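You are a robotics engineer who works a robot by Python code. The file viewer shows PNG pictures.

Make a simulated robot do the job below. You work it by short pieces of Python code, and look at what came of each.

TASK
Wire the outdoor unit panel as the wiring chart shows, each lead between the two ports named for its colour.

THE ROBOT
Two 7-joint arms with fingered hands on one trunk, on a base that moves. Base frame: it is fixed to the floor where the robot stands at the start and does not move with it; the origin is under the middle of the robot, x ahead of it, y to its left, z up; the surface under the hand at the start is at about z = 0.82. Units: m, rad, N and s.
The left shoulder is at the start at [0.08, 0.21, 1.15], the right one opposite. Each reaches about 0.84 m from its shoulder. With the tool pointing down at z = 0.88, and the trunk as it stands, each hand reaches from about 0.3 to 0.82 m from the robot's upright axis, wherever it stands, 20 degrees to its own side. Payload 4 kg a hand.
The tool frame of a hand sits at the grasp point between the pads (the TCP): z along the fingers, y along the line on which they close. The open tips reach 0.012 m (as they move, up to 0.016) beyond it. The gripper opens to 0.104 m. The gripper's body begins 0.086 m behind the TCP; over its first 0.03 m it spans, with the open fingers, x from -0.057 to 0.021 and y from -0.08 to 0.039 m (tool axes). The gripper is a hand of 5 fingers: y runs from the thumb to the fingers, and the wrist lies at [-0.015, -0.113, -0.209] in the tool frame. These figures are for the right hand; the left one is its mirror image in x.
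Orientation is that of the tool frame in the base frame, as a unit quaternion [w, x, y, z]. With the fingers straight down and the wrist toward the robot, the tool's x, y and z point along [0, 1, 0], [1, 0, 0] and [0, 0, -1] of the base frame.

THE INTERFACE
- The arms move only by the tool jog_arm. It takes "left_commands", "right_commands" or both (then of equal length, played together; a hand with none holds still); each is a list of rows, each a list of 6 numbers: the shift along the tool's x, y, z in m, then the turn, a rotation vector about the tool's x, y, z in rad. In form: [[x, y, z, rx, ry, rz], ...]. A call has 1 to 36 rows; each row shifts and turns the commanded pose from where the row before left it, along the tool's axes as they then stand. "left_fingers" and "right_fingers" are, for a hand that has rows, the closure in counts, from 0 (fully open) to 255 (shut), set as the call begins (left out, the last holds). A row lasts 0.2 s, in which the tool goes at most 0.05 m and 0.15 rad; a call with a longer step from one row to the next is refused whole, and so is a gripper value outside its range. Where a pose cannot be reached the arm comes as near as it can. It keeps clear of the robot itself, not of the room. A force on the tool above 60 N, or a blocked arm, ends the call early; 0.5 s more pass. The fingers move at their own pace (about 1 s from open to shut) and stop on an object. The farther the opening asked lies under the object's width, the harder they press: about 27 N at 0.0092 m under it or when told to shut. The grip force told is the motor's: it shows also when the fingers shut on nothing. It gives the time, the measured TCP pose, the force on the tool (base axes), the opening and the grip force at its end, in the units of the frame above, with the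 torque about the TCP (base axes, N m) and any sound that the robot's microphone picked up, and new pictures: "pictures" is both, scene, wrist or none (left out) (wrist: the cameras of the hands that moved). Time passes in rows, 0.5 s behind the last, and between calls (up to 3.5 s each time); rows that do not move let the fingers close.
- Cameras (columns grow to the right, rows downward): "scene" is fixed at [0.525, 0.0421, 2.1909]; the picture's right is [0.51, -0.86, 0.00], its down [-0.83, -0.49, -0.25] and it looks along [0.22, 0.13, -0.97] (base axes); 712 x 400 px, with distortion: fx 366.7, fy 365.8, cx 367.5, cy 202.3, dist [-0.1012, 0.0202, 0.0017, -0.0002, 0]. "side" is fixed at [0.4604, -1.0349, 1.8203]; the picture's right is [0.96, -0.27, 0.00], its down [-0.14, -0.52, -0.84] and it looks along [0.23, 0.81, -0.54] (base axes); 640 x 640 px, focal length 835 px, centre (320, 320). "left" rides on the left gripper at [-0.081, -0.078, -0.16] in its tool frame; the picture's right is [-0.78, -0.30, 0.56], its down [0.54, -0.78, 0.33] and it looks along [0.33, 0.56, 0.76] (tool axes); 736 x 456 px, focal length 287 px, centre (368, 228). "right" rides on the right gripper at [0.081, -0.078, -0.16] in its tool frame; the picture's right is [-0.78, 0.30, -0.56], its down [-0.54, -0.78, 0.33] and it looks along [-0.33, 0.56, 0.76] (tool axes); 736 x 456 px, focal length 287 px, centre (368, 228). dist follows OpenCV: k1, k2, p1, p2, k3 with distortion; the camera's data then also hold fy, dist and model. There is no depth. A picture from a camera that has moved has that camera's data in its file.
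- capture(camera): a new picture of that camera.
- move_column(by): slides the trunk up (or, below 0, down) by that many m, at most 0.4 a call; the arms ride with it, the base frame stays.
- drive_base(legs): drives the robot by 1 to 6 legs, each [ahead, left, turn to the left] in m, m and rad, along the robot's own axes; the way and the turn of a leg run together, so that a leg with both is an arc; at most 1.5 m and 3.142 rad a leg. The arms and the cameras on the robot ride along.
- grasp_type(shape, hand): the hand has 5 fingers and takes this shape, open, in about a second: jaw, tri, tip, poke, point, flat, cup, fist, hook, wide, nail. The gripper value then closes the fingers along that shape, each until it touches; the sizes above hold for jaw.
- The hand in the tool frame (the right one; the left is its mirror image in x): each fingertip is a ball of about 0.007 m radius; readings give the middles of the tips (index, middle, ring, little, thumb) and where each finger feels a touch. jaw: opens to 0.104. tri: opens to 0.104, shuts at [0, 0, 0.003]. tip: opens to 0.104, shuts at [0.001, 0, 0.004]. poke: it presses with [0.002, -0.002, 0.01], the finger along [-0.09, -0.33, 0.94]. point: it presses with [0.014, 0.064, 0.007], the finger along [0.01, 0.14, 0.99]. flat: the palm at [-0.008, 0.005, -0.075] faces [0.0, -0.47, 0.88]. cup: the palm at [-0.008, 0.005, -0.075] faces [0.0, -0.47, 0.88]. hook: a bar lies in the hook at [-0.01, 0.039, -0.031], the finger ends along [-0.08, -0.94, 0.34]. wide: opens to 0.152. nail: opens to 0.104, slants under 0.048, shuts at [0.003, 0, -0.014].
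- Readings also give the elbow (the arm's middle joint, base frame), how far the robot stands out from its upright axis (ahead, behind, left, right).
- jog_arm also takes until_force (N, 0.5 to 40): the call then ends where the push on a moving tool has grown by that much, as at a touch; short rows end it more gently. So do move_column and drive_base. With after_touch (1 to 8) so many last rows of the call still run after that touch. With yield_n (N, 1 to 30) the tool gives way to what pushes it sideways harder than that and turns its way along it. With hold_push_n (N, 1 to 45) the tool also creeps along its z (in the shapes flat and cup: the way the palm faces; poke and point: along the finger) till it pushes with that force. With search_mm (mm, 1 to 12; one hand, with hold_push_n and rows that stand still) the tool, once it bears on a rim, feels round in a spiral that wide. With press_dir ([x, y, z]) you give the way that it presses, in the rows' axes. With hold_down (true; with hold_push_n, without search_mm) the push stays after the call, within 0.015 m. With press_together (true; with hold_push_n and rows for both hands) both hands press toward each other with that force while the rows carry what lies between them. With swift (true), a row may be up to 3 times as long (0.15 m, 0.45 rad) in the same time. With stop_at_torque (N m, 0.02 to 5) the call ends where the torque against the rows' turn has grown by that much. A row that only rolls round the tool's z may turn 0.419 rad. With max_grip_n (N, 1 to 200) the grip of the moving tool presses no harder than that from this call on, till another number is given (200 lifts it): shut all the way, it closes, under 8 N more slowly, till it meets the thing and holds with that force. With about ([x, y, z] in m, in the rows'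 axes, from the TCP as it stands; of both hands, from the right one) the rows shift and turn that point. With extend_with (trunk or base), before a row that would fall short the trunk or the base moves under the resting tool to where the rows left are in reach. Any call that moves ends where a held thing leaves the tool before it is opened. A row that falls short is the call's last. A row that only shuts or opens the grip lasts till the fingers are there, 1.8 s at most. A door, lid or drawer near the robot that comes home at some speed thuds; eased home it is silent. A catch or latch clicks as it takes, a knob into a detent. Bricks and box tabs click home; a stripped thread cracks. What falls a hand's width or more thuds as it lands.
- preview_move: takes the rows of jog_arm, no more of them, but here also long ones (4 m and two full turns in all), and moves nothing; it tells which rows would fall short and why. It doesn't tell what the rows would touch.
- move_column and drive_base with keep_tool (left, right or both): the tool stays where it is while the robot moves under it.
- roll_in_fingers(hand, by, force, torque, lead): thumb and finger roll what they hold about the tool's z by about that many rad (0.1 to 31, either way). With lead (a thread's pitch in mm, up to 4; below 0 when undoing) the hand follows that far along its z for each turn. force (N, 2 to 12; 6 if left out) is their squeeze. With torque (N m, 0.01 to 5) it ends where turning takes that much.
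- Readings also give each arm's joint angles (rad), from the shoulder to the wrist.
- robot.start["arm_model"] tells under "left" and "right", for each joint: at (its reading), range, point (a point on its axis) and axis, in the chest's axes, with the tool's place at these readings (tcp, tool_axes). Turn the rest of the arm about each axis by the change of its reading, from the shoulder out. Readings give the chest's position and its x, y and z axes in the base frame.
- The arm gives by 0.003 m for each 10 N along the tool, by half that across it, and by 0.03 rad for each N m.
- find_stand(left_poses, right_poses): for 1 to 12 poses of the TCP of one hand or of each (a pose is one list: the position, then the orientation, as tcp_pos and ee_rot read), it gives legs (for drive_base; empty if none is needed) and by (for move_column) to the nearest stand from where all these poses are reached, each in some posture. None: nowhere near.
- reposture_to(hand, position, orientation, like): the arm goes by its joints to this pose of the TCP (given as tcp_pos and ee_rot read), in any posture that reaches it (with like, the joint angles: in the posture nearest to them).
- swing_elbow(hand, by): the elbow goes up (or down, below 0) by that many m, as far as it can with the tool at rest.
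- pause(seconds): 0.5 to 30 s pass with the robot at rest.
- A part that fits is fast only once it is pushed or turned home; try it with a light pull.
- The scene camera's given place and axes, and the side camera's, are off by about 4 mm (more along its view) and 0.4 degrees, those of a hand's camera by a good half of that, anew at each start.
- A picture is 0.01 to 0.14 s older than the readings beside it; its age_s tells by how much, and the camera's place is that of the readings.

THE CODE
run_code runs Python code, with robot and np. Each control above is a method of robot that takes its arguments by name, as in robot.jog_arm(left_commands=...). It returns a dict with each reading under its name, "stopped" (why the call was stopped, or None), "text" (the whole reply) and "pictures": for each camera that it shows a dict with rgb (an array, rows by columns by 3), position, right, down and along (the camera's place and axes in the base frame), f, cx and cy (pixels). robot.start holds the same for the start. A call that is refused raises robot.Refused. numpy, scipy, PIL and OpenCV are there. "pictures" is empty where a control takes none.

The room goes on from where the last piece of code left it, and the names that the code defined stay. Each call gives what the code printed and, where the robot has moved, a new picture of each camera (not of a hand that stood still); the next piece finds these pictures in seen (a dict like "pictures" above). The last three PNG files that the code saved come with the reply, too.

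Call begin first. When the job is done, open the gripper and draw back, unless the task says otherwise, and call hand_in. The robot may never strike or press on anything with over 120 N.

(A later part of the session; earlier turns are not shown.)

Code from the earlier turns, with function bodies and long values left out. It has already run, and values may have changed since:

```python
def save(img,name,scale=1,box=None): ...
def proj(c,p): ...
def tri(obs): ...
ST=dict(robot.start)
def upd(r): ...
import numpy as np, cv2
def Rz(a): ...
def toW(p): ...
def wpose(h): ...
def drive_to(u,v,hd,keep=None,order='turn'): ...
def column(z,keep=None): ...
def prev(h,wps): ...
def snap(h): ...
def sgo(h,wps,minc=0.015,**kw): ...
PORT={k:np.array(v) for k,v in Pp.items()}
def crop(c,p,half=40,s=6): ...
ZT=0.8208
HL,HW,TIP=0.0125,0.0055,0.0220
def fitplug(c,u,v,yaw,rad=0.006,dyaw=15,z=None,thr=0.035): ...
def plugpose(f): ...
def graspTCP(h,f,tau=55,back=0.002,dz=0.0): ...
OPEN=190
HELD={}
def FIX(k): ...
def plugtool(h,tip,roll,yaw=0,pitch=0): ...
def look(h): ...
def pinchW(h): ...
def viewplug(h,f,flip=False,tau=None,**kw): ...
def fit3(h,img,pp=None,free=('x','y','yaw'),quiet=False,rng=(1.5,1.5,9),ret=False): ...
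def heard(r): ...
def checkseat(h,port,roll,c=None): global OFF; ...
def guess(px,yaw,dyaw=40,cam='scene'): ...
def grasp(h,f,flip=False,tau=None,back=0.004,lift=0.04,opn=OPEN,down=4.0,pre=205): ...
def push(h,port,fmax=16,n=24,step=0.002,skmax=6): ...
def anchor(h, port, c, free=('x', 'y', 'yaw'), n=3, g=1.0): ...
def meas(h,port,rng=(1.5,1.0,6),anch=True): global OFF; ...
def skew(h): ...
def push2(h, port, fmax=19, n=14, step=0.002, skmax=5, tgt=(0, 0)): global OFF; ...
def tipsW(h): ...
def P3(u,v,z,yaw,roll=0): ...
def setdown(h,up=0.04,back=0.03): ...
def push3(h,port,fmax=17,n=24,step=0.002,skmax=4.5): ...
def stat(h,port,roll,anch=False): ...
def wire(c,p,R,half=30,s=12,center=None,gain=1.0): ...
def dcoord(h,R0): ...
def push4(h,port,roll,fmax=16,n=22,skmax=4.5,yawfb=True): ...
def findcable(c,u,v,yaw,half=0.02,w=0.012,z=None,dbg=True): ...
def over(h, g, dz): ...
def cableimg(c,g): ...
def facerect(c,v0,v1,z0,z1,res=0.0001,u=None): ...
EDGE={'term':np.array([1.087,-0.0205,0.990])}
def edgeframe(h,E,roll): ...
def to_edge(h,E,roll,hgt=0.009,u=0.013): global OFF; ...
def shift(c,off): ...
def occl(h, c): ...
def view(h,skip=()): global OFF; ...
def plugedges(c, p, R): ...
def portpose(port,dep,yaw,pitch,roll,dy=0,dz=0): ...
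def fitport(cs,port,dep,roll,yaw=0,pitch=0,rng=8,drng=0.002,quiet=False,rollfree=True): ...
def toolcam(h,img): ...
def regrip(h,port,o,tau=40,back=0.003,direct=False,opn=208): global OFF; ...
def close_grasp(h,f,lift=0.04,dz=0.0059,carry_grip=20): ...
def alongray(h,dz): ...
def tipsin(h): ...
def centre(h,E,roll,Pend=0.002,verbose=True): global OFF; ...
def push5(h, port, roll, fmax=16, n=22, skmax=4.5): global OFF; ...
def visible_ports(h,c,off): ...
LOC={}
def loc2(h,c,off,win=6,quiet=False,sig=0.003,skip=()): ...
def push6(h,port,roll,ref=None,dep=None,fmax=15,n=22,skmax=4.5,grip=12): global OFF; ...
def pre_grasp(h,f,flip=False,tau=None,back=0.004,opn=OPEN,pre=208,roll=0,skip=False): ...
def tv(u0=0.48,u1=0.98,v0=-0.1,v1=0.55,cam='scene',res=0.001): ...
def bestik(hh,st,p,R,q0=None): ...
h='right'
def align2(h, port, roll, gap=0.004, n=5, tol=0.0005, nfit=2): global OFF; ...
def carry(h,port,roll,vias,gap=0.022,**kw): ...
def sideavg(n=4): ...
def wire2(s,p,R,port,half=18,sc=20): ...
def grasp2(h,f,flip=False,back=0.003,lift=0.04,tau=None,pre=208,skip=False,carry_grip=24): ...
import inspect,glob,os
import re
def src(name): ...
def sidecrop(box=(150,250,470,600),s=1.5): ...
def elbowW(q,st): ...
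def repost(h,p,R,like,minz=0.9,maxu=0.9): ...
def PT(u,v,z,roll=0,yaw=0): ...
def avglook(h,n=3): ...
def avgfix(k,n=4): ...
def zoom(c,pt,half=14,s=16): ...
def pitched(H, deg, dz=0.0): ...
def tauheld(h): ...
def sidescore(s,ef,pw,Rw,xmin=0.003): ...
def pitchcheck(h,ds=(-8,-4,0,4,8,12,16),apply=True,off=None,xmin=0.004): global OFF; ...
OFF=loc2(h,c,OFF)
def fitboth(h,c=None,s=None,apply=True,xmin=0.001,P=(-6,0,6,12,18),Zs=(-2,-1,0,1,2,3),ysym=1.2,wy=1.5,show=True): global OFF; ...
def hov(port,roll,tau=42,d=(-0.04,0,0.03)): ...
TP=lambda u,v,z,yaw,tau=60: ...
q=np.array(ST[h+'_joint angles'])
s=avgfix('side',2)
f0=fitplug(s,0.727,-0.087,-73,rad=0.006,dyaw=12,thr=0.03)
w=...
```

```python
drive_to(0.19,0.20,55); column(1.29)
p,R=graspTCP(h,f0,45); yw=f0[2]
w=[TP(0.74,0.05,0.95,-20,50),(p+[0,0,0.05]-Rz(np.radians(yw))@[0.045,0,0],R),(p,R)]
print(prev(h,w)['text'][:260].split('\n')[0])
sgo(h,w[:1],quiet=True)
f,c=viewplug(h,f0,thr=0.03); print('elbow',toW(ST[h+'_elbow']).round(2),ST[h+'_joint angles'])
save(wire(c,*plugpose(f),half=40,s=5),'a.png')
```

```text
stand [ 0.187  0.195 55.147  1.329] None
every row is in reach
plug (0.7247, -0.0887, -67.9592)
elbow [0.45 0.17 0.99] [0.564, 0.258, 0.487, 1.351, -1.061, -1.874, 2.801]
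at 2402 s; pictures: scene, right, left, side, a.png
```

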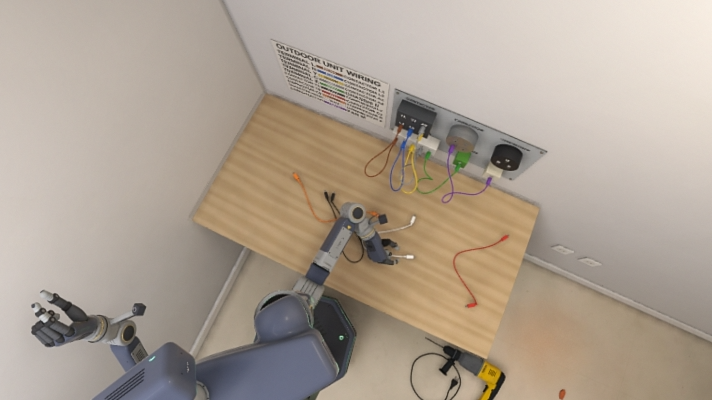

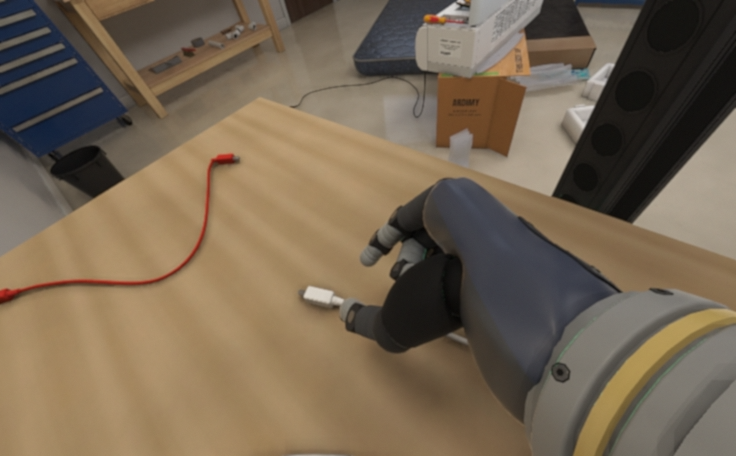

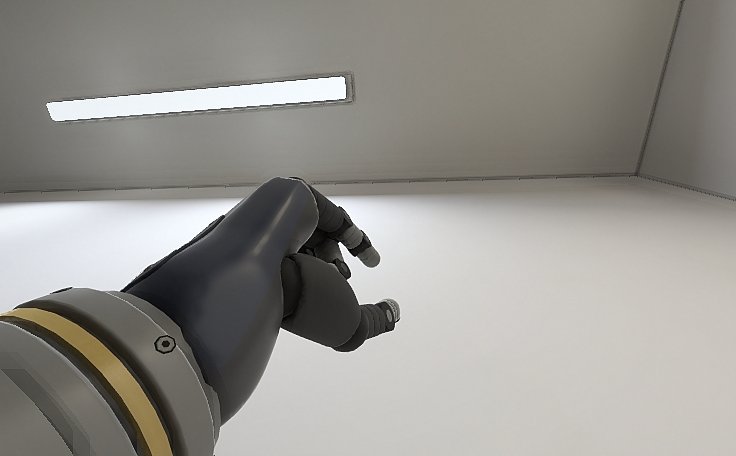

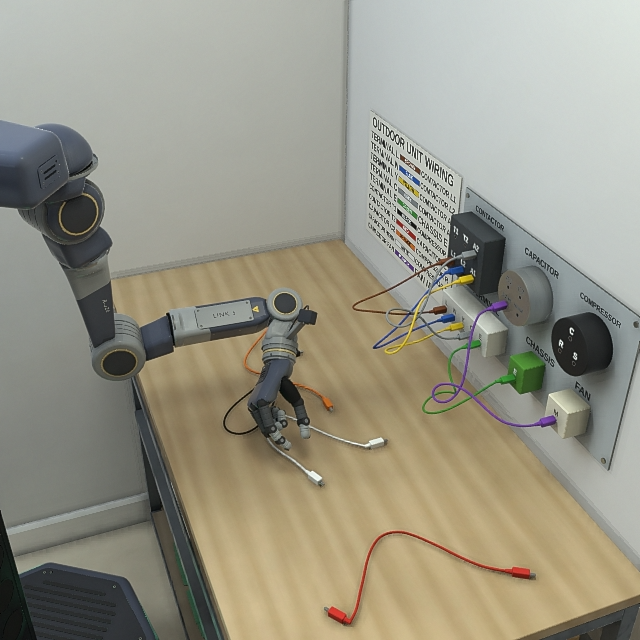

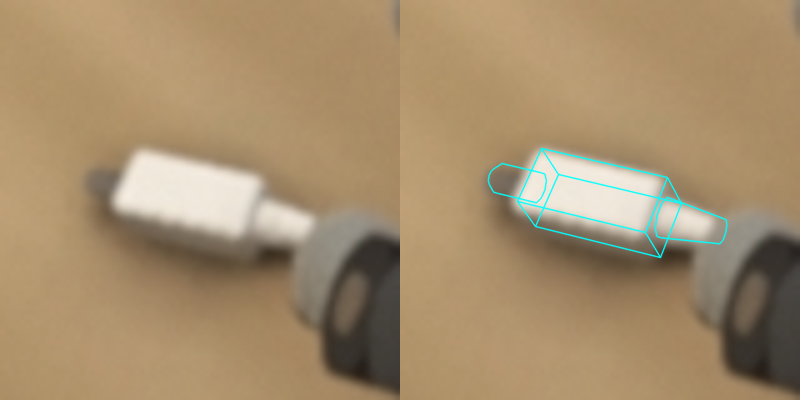

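```python
im=grasp2(h,f,back=0.004,carry_grip=20); save(im,'a.png')
sgo(h,[PT(0.76,-0.07,0.93,0,-35),PT(0.82,-0.04,0.98,0,0)],step=0.012,rstep=0.07,quiet=True); print('elbow',toW(ST[h+'_elbow']).round(2),ST[h+'_joint angles'])
drive_to(0.19,0.04,55); print('elbow',toW(ST[h+'_elbow']).round(2),ST[h+'_joint angles'],wpose(h)[0].round(3))
```

```text
touch 0.7/2.4N {0: [-1.0, -2.0, -8.0], 4: [2.0, -1.0, -10.0]} tips z [7.1 8.4]
inhand fit {'x': 2.9, 'y': -2.4, 'yaw': 3.9}
fit3 {'x': 0.4, 'y': 0.4, 'yaw': -1.7} score 0.84 n=57
fit3 {'x': 0.1, 'y': -0.9, 'yaw': -0.1} score 0.81 n=56
e -0.2 F [-0.   0.1  1.2] g 9 tips in plug frame mm [[-6.7, -9.1, 3.8], [-6.5, 13.3, 3.8]]
elbow [0.39 0.15 0.99] [0.693, 0.033, 0.524, 1.943, -0.539, -1.15, 1.621]
stand [ 0.191  0.038 55.262  1.292] None
elbow [ 0.4  -0.01  0.99] [0.693, 0.033, 0.524, 1.943, -0.541, -1.15, 1.623] [ 0.812 -0.192  0.987]
at 2420 s; pictures: scene, right, left, side, a.png
```

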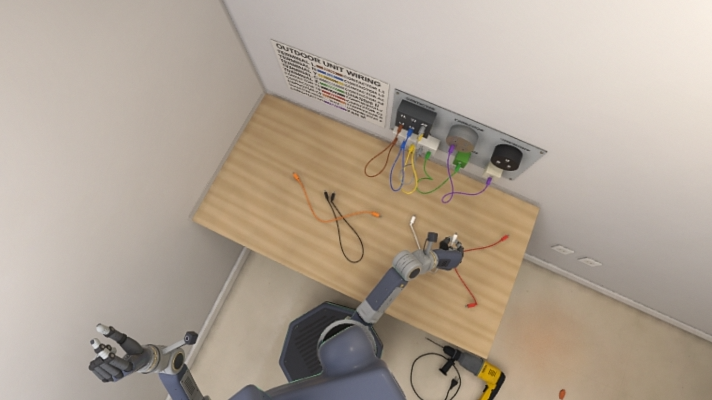

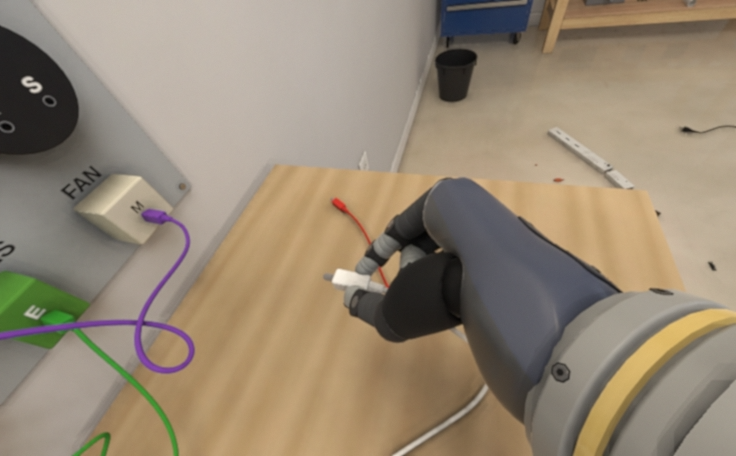

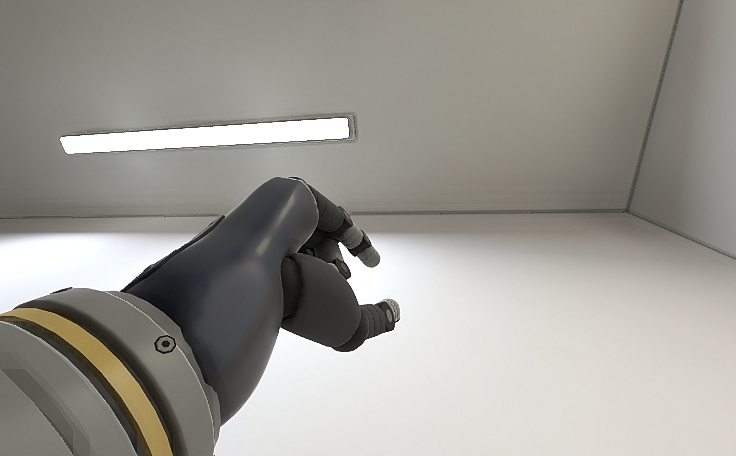

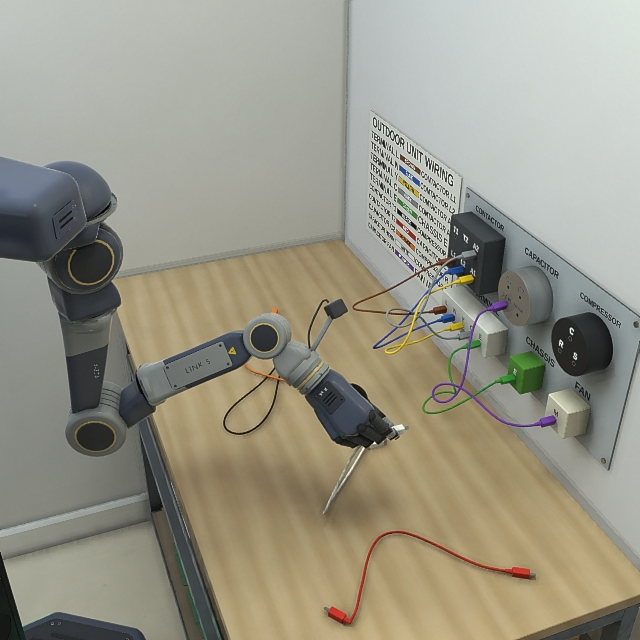

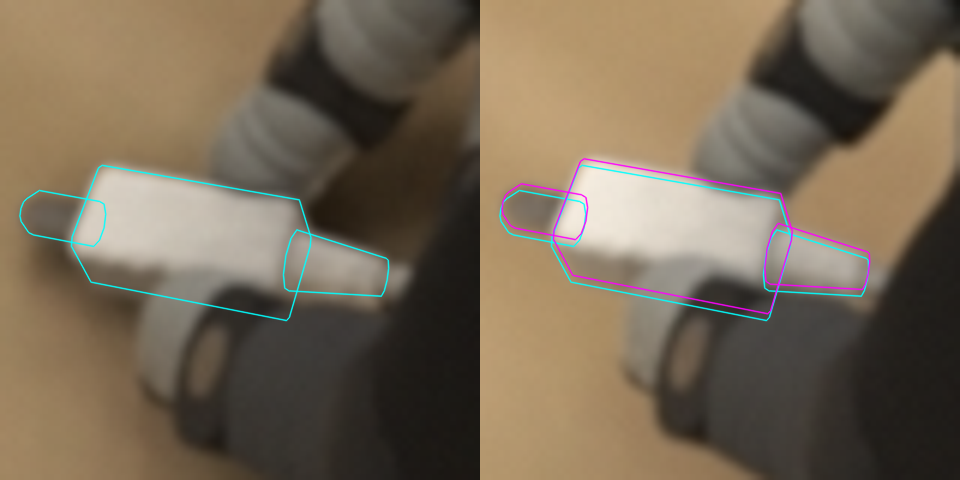

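```python
code='''
if '_loc2' not in globals(): _loc2=loc2
def loc2(h,c,off,win=6,quiet=False,sig=0.003,skip=()):
    import io,contextlib
    b=io.StringIO()
    with contextlib.redirect_stdout(b): o=_loc2(h,c,off,win,quiet,sig,skip)
    if LOC['n'] and LOC['sd'].max()>0.0012 and sig>0.001 and not LOC.get('fresh'):
        with contextlib.redirect_stdout(io.StringIO()): o=_loc2(h,c,off,win,True,0.0005,skip)
        return o
    print(b.getvalue(),end=''); return o
'''
open('lib46.py','w').write(code); exec(code)
column(1.26,keep=h)
sgo(h,[PT(0.90,-0.23,1.03,5),PT(0.985,-0.26,1.03,15)],step=0.012,rstep=0.06,quiet=True,minc=0.01)
c=look(h); OFF=loc2(h,c,OFF,win=9); OFF=loc2(h,c,OFF); HELD[h]=fit3(h,c['rgb']); print(tipsin(h))
save(fitboth(h,apply=False,P=(-4,0,4,8,12),Zs=(-1,0,1)),'b.png')
```

```text
off [-2.2 -0.9  0.6] sd [0.6 0.4 0.4] rot [-0.06 -0.02 -0.02] M:0.93/0.1 cC:0.99/0.1 cR:0.99/0.0 cS:0.99/0.1
off [-2.2 -0.9  0.6] sd [0.6 0.4 0.4] rot [-0.06 -0.02 -0.02] M:0.93/0.1 cC:0.99/0.1 cR:0.99/0.0 cS:0.99/0.1
fit3 {'x': 0.4, 'y': 0.5, 'yaw': -0.5} score 0.87 n=57
[[-6.9, -9.7, 3.8], [-6.9, 12.7, 3.8]]
  start 4 1 cost -192.5 tau 49.0 [[-6.6, -10.5, 2.9], [-6.0, 11.9, 3.2]] tip [20.5 -1.5 24.9]
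  start 8 0 cost -191.7 tau 51.0 [[-6.7, -10.3, 3.3], [-6.0, 12.0, 3.9]] tip [20.9 -1.5 24.7]
  start 8 1 cost -192.0 tau 49.8 [[-6.6, -10.4, 3.2], [-6.0, 12.0, 3.3]] tip [20.6 -1.5 24.8]
at 2427 s; pictures: scene, right, left, side, b.png
```

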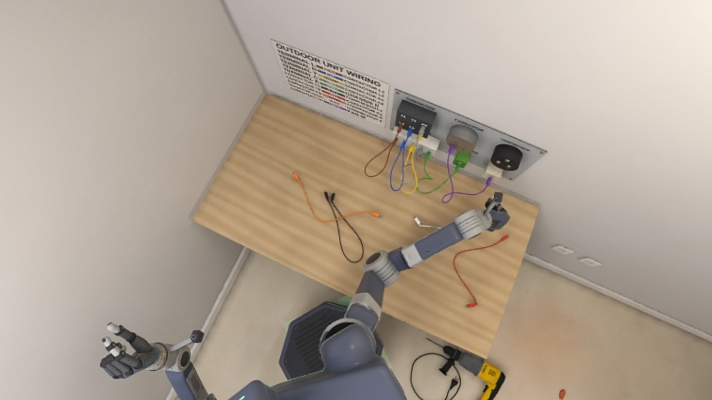

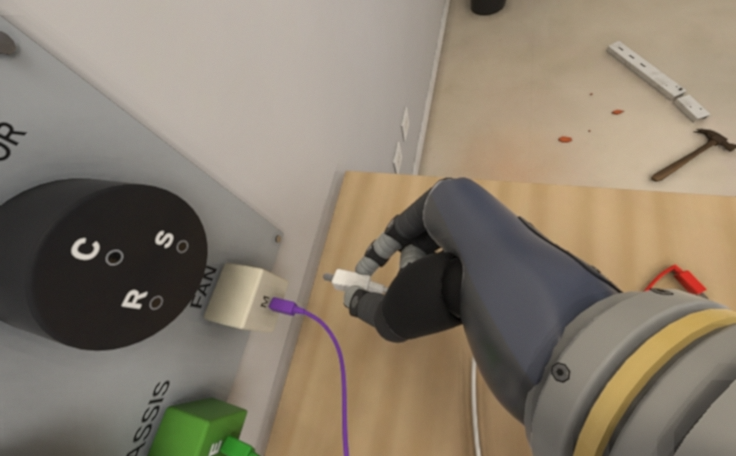

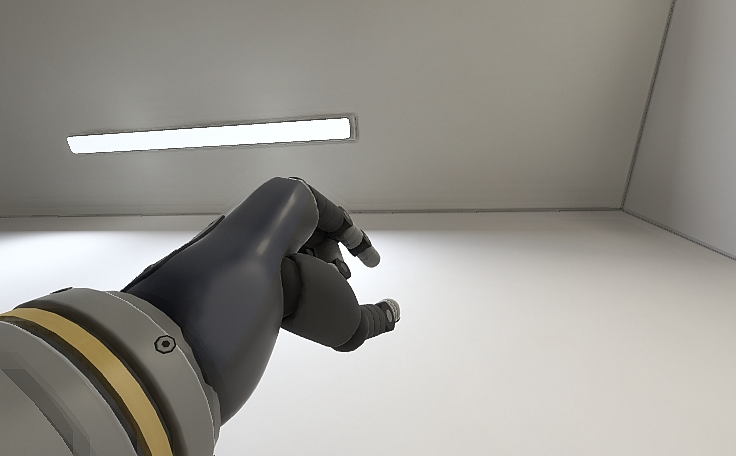

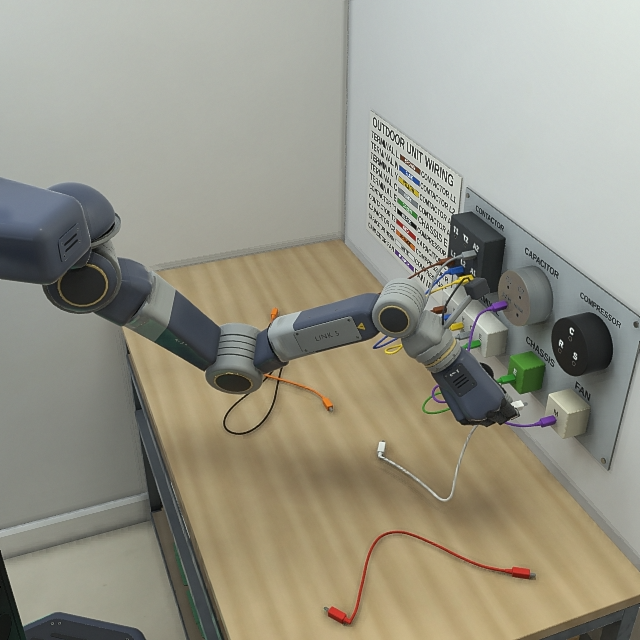

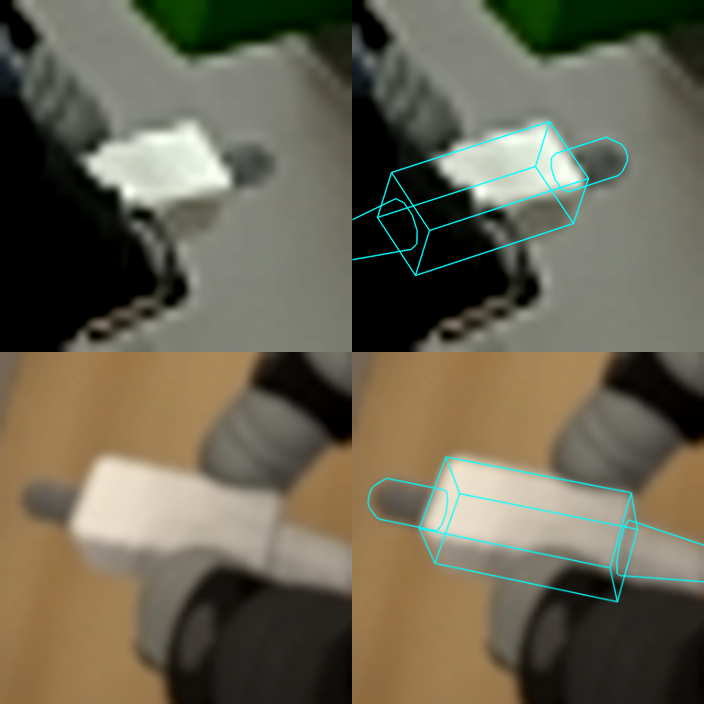

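```python
sgo(h,[plugtool(h,(1.04,-0.275,1.01),45)],step=0.012,rstep=0.06,quiet=True,minc=0.01)
c=look(h); OFF=loc2(h,c,OFF)
im=centre(h,EDGE['fan'],45,Pend=0.0024); save(im,'a.png')
sgo(h,[PT(1.0,-0.265,1.04,15)],step=0.012,rstep=0.06,quiet=True,minc=0.01)
save(fitboth(h,apply=True,P=(-4,0,4,8,12),Zs=(-2,-1,0,1,2)),'b.png')
```

```text
off [-3.  -1.5  1.8] sd [0.4 0.4 0.2] rot [ 0.03  0.01 -0.02] M:0.93/0.1 cC:0.98/0.1 cR:0.99/0.2 cS:0.99/0.1
 over edge [14.5  0.7 10.7] [-0.1 -0.3]
 over edge [12.1  0.1 10.5] [-0.1 -0.4]
 over edge [13.5 -0.5  8.8] [-0.1 -0.3]
  -0.5/8.7/0.1N -0.6/7.2/1.1N -0.0/5.8/2.2N -0.4/5.6/2.8N -0.2/5.5/2.9N 0.4/5.2/2.6N -0.1/2.3/2.1N  slid 2.7
fit3 {'x': 0.7, 'y': -0.7, 'yaw': 0.2} score 0.81 n=58
 tips in plug frame mm [[-7.9, -9.4, 1.5], [-7.1, 13.0, 3.1]]
  start 12 2 cost -192.4 tau 48.6 [[-6.4, -11.9, -0.1], [-4.7, 10.3, 0.1]] tip [21.2 -4.5 21.6]
  start 12 1 cost -192.3 tau 49.4 [[-6.5, -11.9, 0.2], [-4.7, 10.3, 0.3]] tip [21.3 -4.5 21.5]
  start 8 2 cost -192.2 tau 48.1 [[-6.3, -12.1, -0.2], [-4.7, 10.2, -0.1]] tip [21.2 -4.5 21.6]
at 2459 s; pictures: scene, right, side, a.png, b.png
```

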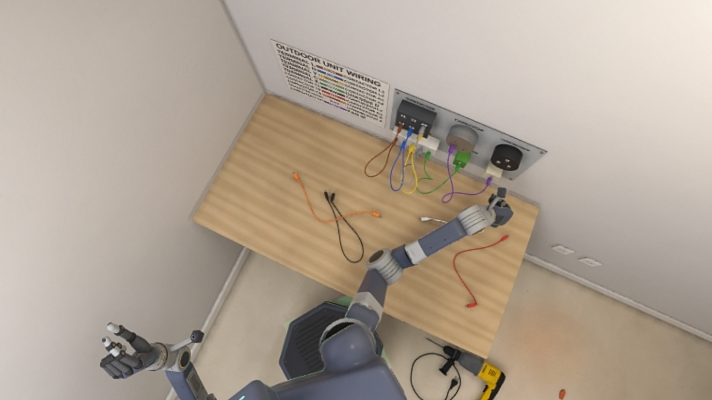

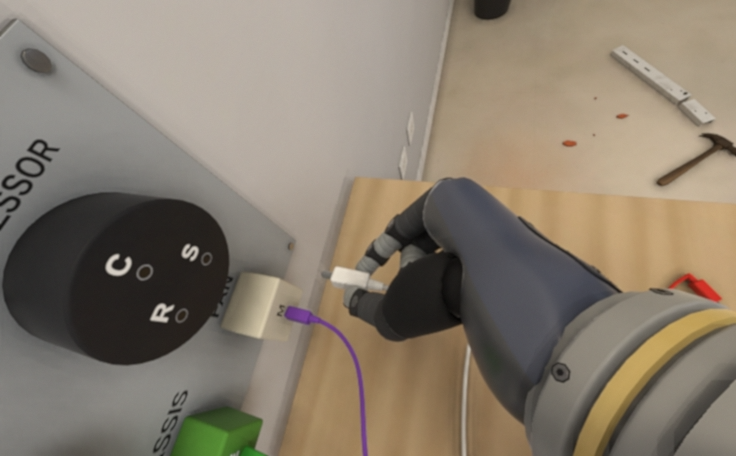

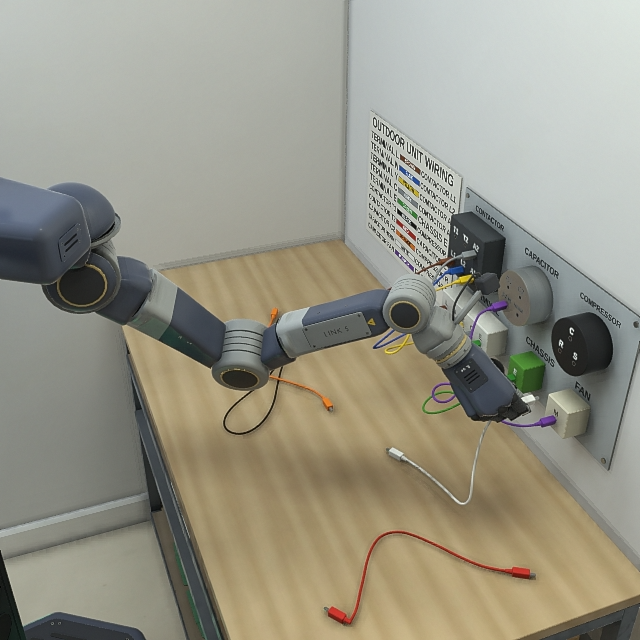

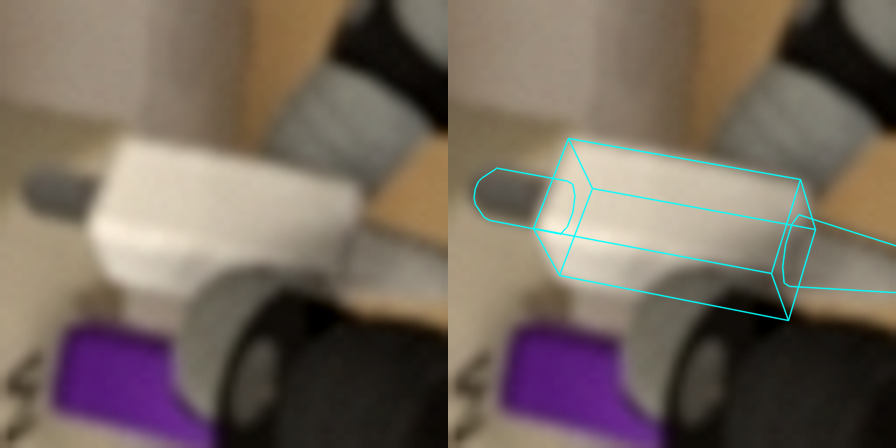

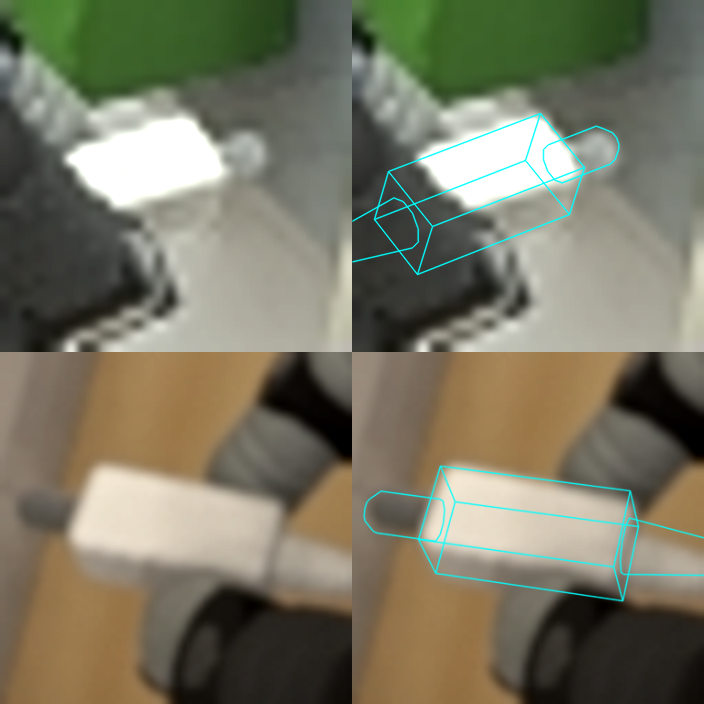

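```python
def both(h,c=None,s=None,Hs=None):
    c=c or avglook(h,3); s=s or avgfix('side'); p,R=wpose(h); rows=[]
    for Hd in (Hs or [HELD[h]]):
        pw,Rw=p+R@Hd[0],R@Hd[1]
        a=wire(s,pw-OFF,Rw,half=16,s=11,gain=1.0,center=pw-OFF+[0.008,0,0]); b=cv2.resize(wire(c,pw,Rw,half=32,s=6,gain=1.1),(704,352))
        rows.append(np.vstack([a[:,352:],b[:,352:]]))
    return np.hstack([np.vstack([a[:,:352],b[:,:352]])]+rows)
c=avglook(h); s=avgfix('side'); Hs=[]
for d,dz in ((0,0),(-3.5,0),(-3.5,-0.0012)):
    Hd=fit3(h,c['rgb'],pitched(HELD[h],d,dz)); Hd=fit3(h,c['rgb'],Hd,quiet=True); Hs.append(Hd)
    print(d,((np.array(ST[h+'_fingertips'])[[0,4]]-Hd[0])@Hd[1]*1000).round(1).tolist(),((Hd[0]+Hd[1][:,0]*TIP)*1000).round(1))
save(both(h,c,s,Hs),'a.png')
```

```text
fit3 {'x': 1.4, 'y': -2.2, 'yaw': -3.1} score 0.77 n=63
0 [[-7.4, -10.1, -0.1], [-6.7, 12.2, 0.1]] [22.6 -1.3 22.7]
fit3 {'x': 1.8, 'y': -2.5, 'yaw': -4.1} score 0.77 n=62
-3.5 [[-7.5, -9.9, -0.1], [-7.3, 12.4, 0.1]] [21.7 -0.5 24.2]
fit3 {'x': 2.2, 'y': -3.0, 'yaw': -4.4} score 0.75 n=60
-3.5 [[-8.0, -9.3, 1.1], [-7.8, 13.0, 1.3]] [21.2  0.  25.4]
at 2461 s; pictures: scene, side, a.png
```

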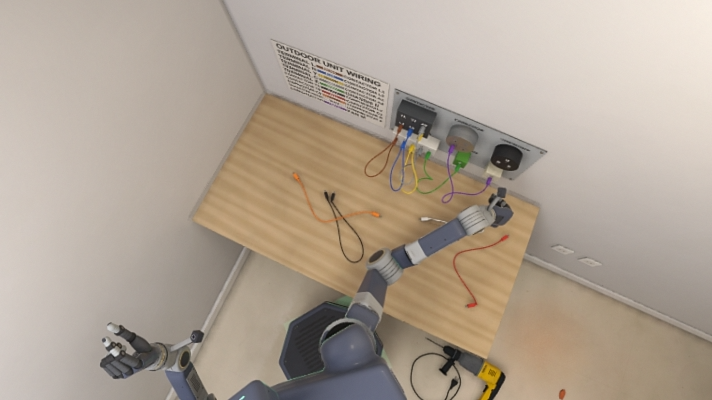

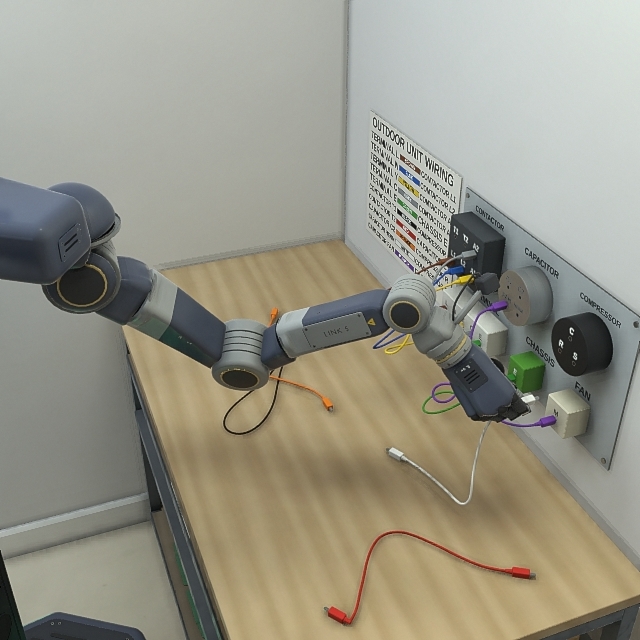

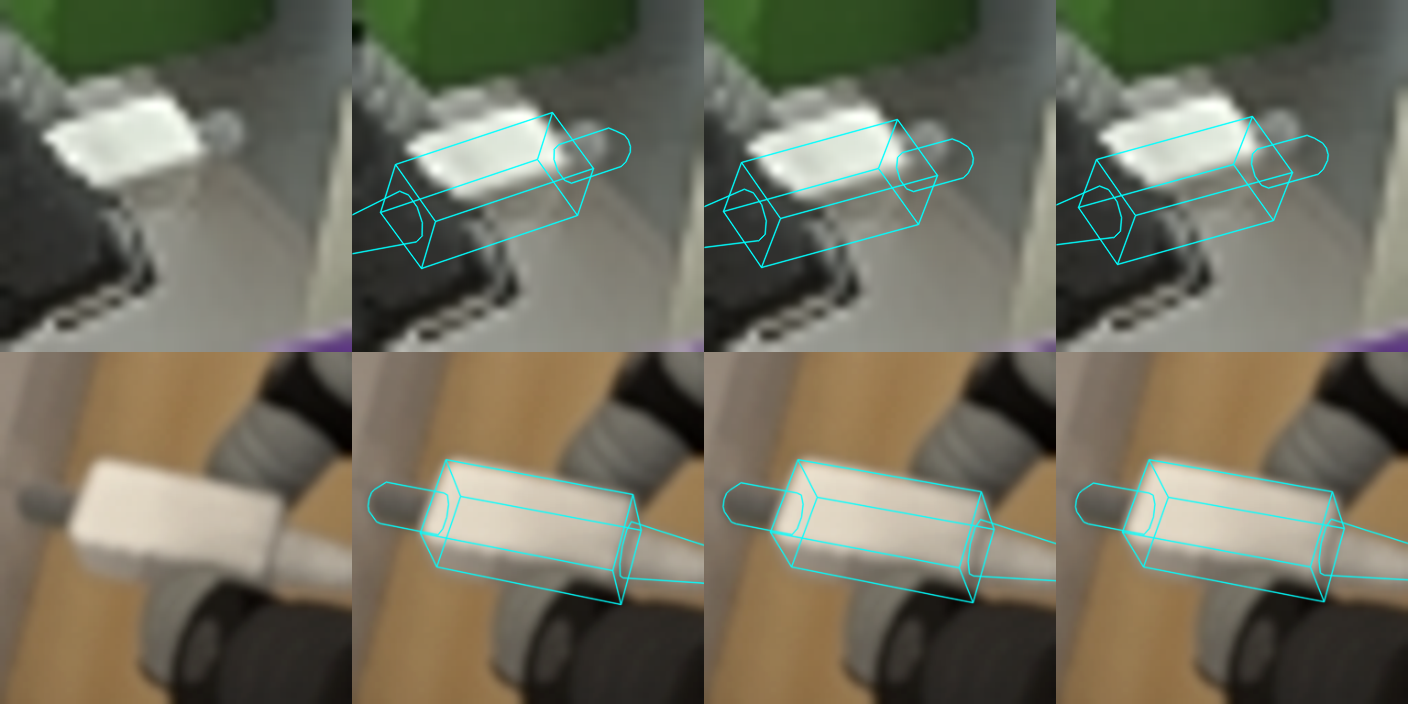

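```python
print(src('toolcam')[1]); print(src('look')[1])
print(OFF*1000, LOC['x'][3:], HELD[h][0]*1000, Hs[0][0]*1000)
save(both(h,c,s,[HELD[h],Hs[0]]),'a.png')
ims=[]
for k in ('cS','cR','cC','C2','HERM'):
    im,(x0,y0,S_)=crop(s,PORT[k],8,16); uv=(proj(s,PORT[k])-[x0,y0]+0.5)*16; im=np.ascontiguousarray(im); cv2.drawMarker(im,(int(uv[0]),int(uv[1])),(255,0,0),cv2.MARKER_CROSS,30,1); ims.append(im)
save(np.hstack(ims),'b.png')
```

```text
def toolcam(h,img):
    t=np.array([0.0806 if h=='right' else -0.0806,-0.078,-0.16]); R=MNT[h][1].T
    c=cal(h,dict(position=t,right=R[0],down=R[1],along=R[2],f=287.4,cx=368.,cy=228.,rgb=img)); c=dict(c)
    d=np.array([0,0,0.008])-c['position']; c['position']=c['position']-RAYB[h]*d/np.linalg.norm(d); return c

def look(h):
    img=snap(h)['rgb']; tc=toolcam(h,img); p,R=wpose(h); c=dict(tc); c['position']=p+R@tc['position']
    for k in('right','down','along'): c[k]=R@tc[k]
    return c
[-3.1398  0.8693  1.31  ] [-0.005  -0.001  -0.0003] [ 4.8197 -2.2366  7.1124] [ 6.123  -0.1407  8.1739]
at 2461 s; pictures: a.png, b.png
```

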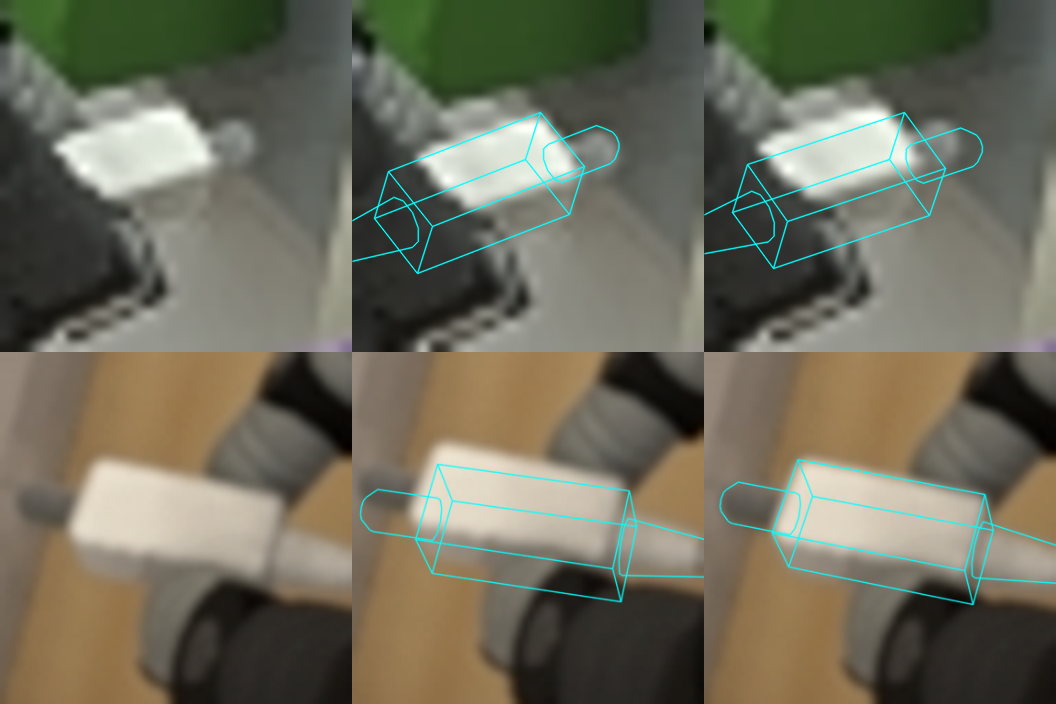

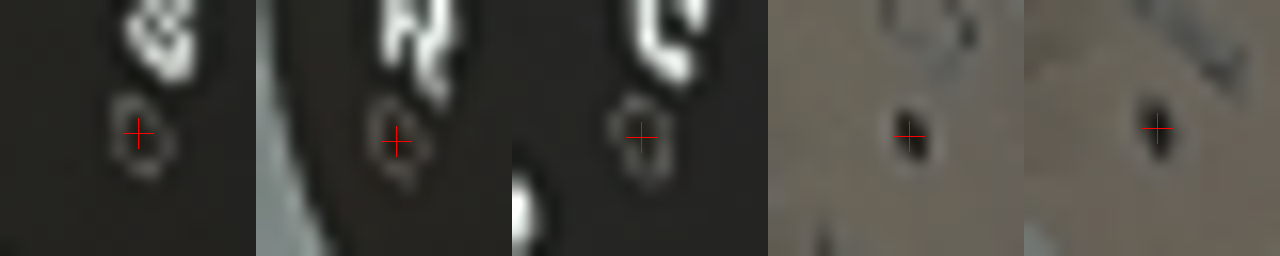

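```python
r_=src('cal'); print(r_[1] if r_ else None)
for i in range(6):
    img=snap(h)['rgb']; tc=toolcam(h,img); print(proj(tc,np.array([0,0,0.008])).round(2),end=' ')
print(proj(toolcam(h,None),np.array([0,0,0.008])).round(2))
```

```text
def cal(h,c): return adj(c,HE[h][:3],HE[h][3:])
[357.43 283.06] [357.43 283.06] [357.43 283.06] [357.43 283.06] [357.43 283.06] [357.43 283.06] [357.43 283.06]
at 2464 s; pictures: scene, side
```

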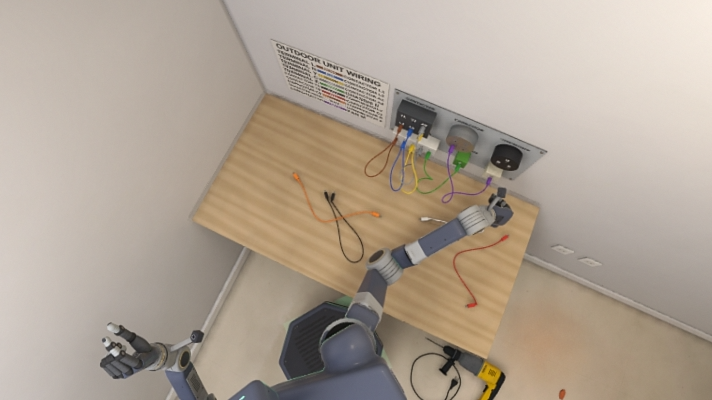

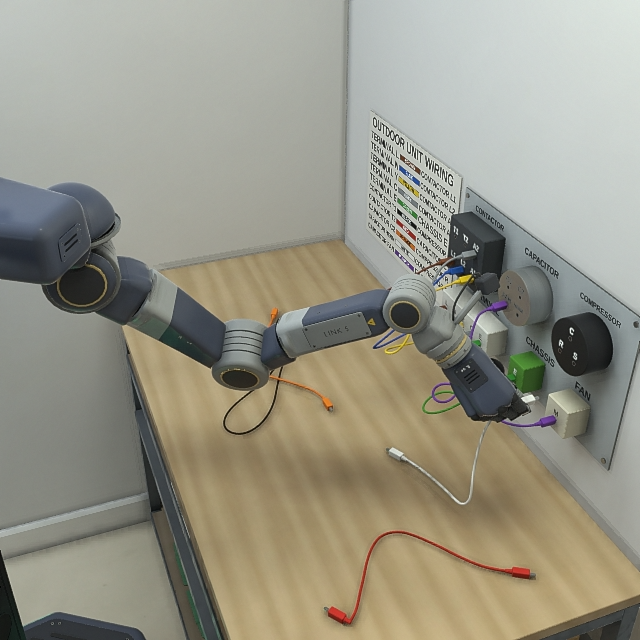

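```python
code='''
def avglook(h,n=3):
    cs=[look(h) for i in range(n)]; c=dict(cs[-1]); c['pose']=wpose(h); c['tipsT']=np.array(ST[h+'_fingertips'])[[0,4]]; c['occ']=occl(h,c)
    c['rgb']=np.mean([x['rgb'].astype(float) for x in cs],0).round().astype(np.uint8); return c
def both(h,c=None,s=None,Hs=None):
    global OFF
    c=c or avglook(h,3); OFF=loc2(h,c,OFF,quiet=True); s=s or avgfix('side'); p,R=c['pose']; rows=[]
    for Hd in (Hs or [HELD[h]]):
        pw,Rw=p+R@Hd[0],R@Hd[1]
        a=wire(s,pw-OFF,Rw,half=16,s=11,gain=1.0,center=pw-OFF+[0.008,0,0]); b=cv2.resize(wire(c,pw,Rw,half=32,s=6,gain=1.1),(704,352))
        rows.append(np.vstack([a[:,352:],b[:,352:]]))
    return np.hstack([np.vstack([a[:,:352],b[:,:352]])]+rows)
'''
t_=src('fitboth')[1].replace("s=s or avgfix('side'); p,R=wpose(h)","s=s or avgfix('side'); p,R=c['pose']").replace("c=dict(c); c['occ']=occl(h,c); ","").replace("tips=np.array(ST[h+'_fingertips'])[[0,4]]","tips=c['tipsT']")
assert "c['pose']" in t_ and "c['tipsT']" in t_
open('lib47.py','w').write(code+t_); exec(code+t_); files=sorted(glob.glob('lib*.py'),key=lambda s:int(re.findall(r'\d+',s)[0]))
HELD[h]=Hs[0]
save(fitboth(h,apply=True,P=(-4,0,4,8),Zs=(-1,0,1)),'b.png'); print(OFF*1000)
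```

```text
start 0 1 cost -198.4 tau 48.9 [[-7.6, -10.3, -0.4], [-6.7, 12.0, -0.6]] tip [23.  -1.9 22.3]
  start 0 0 cost -198.4 tau 49.4 [[-7.7, -10.3, -0.1], [-6.7, 12.0, -0.4]] tip [23.1 -1.9 22.3]
  start 4 0 cost -198.4 tau 48.9 [[-7.6, -10.3, -0.3], [-6.7, 12.0, -0.6]] tip [23.  -1.9 22.3]
[-1.1393 -1.0247  0.9536]
at 2465 s; pictures: scene, side, b.png
```

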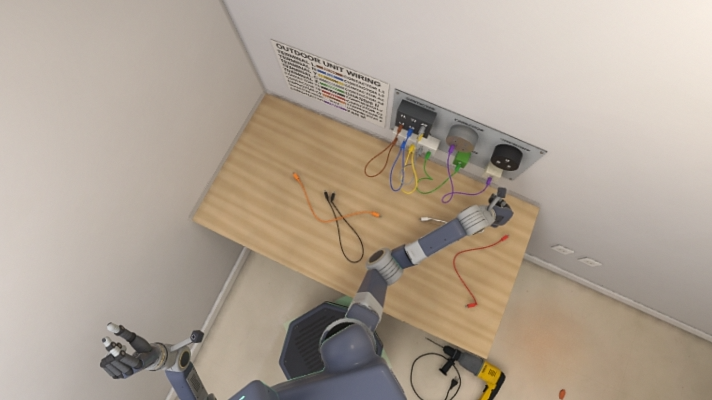

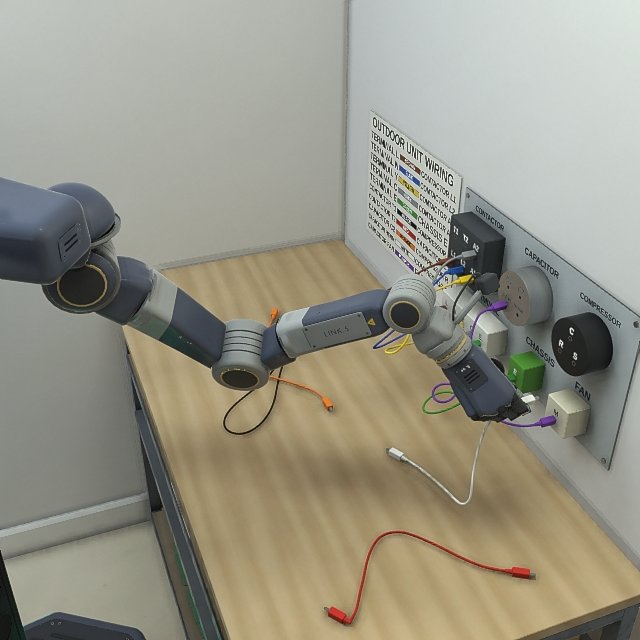

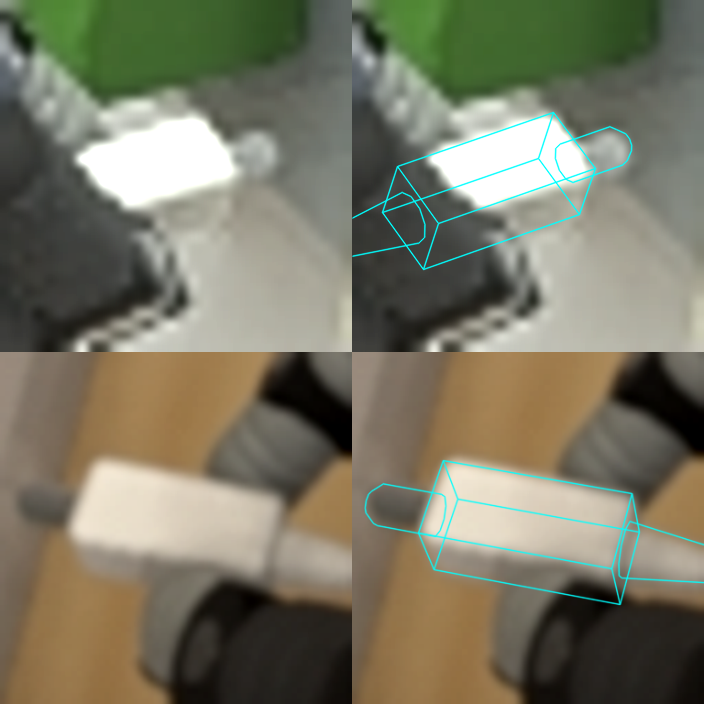

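```python
sgo(h,[PT(0.95,-0.25,1.10,5)],step=0.012,rstep=0.07,quiet=True)
column(1.32)
sgo(h,[PT(0.94,-0.21,1.255,0),PT(0.96,-0.19,1.26,0)],step=0.01,quiet=True); upd(robot.pause(seconds=2.5))
ims=[sidecrop((320,280,620,580),1.5)]
s=FIX('side'); c=look(h); print('elbow',toW(ST[h+'_elbow']).round(2),ST[h+'_joint angles'])
save(np.hstack(ims),'a.png')
```

```text
elbow [0.66 0.02 1.16] [0.874, 1.087, 0.33, 1.487, -0.843, -1.621, 1.236]
at 2475 s; pictures: scene, right, left, side, a.png
```

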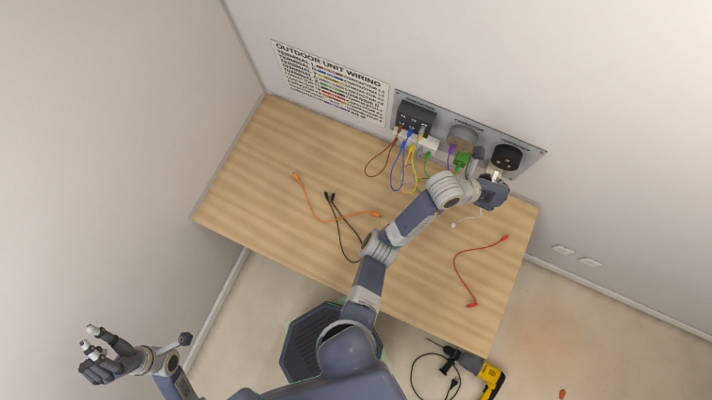

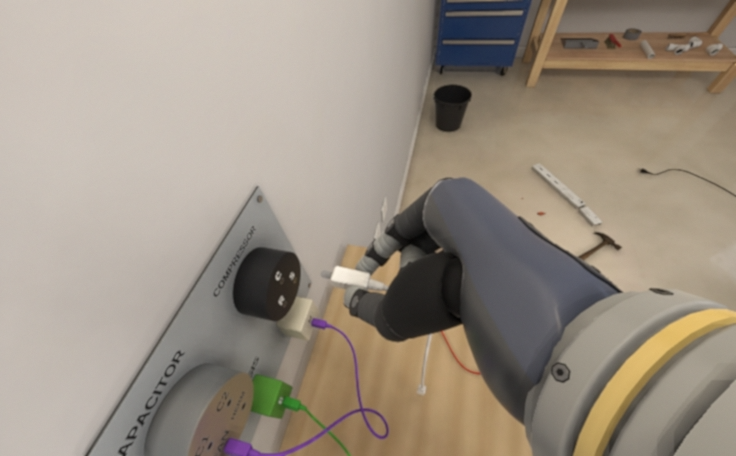

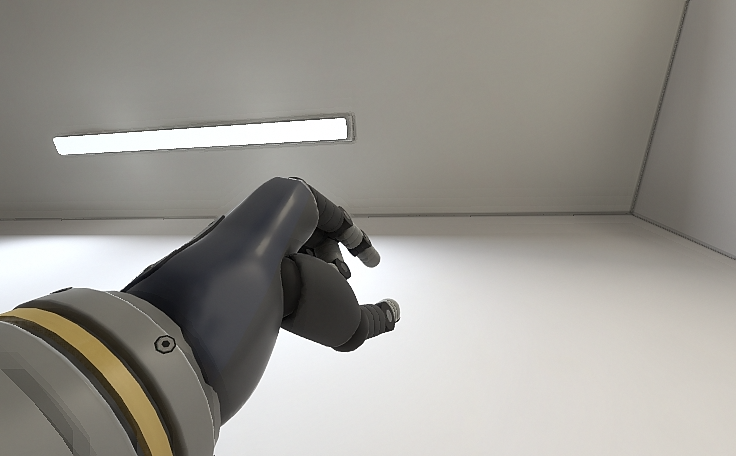

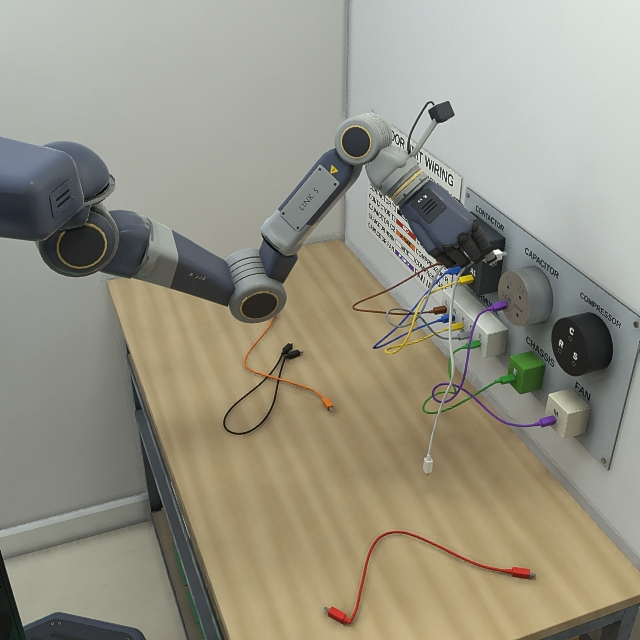

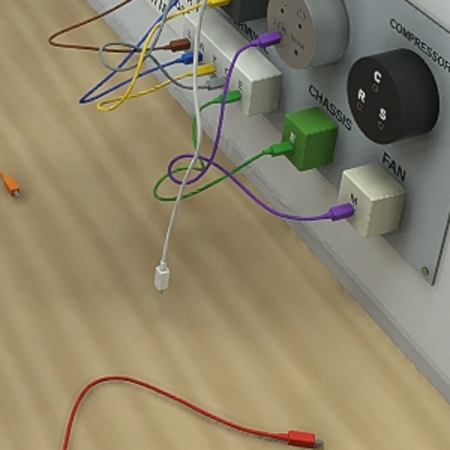

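```python
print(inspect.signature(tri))
def tri2(obs):
    A=np.zeros((3,3)); b=np.zeros(3)
    for c_,uv in obs:
        d=c_['along']+c_['right']*(uv[0]-c_['cx'])/c_['f']+c_['down']*(uv[1]-c_['cy'])/c_['f']; d/=np.linalg.norm(d); M=np.eye(3)-np.outer(d,d); A+=M; b+=M@c_['position']
    return np.linalg.solve(A,b)
B=tri2([(s,(428,465)),(c,(422,389))]); print('B',B.round(3))
zt=1.26-(B[2]-0.022-ZT); print('touch at',round(zt,3))
ims=[]
sgo(h,[PT(0.965,-0.19,zt+0.003,0),PT(0.965,-0.205,zt-0.008,0),PT(0.965,-0.25,zt-0.05,0)],step=0.007,quiet=True); ims.append(sidecrop((320,280,620,580),1.5))
sgo(h,[PT(0.97,-0.31,1.11,5)],step=0.008,quiet=True); ims.append(sidecrop((320,280,620,580),1.5))
column(1.29,keep=h)
sgo(h,[PT(1.02,-0.27,1.085,10)],step=0.008,quiet=True); ims.append(sidecrop((320,280,620,580),1.5))
save(np.hstack(ims),'a.png')
```

```text
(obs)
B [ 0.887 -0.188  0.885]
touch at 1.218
at 2487 s; pictures: scene, right, left, side, a.png
```

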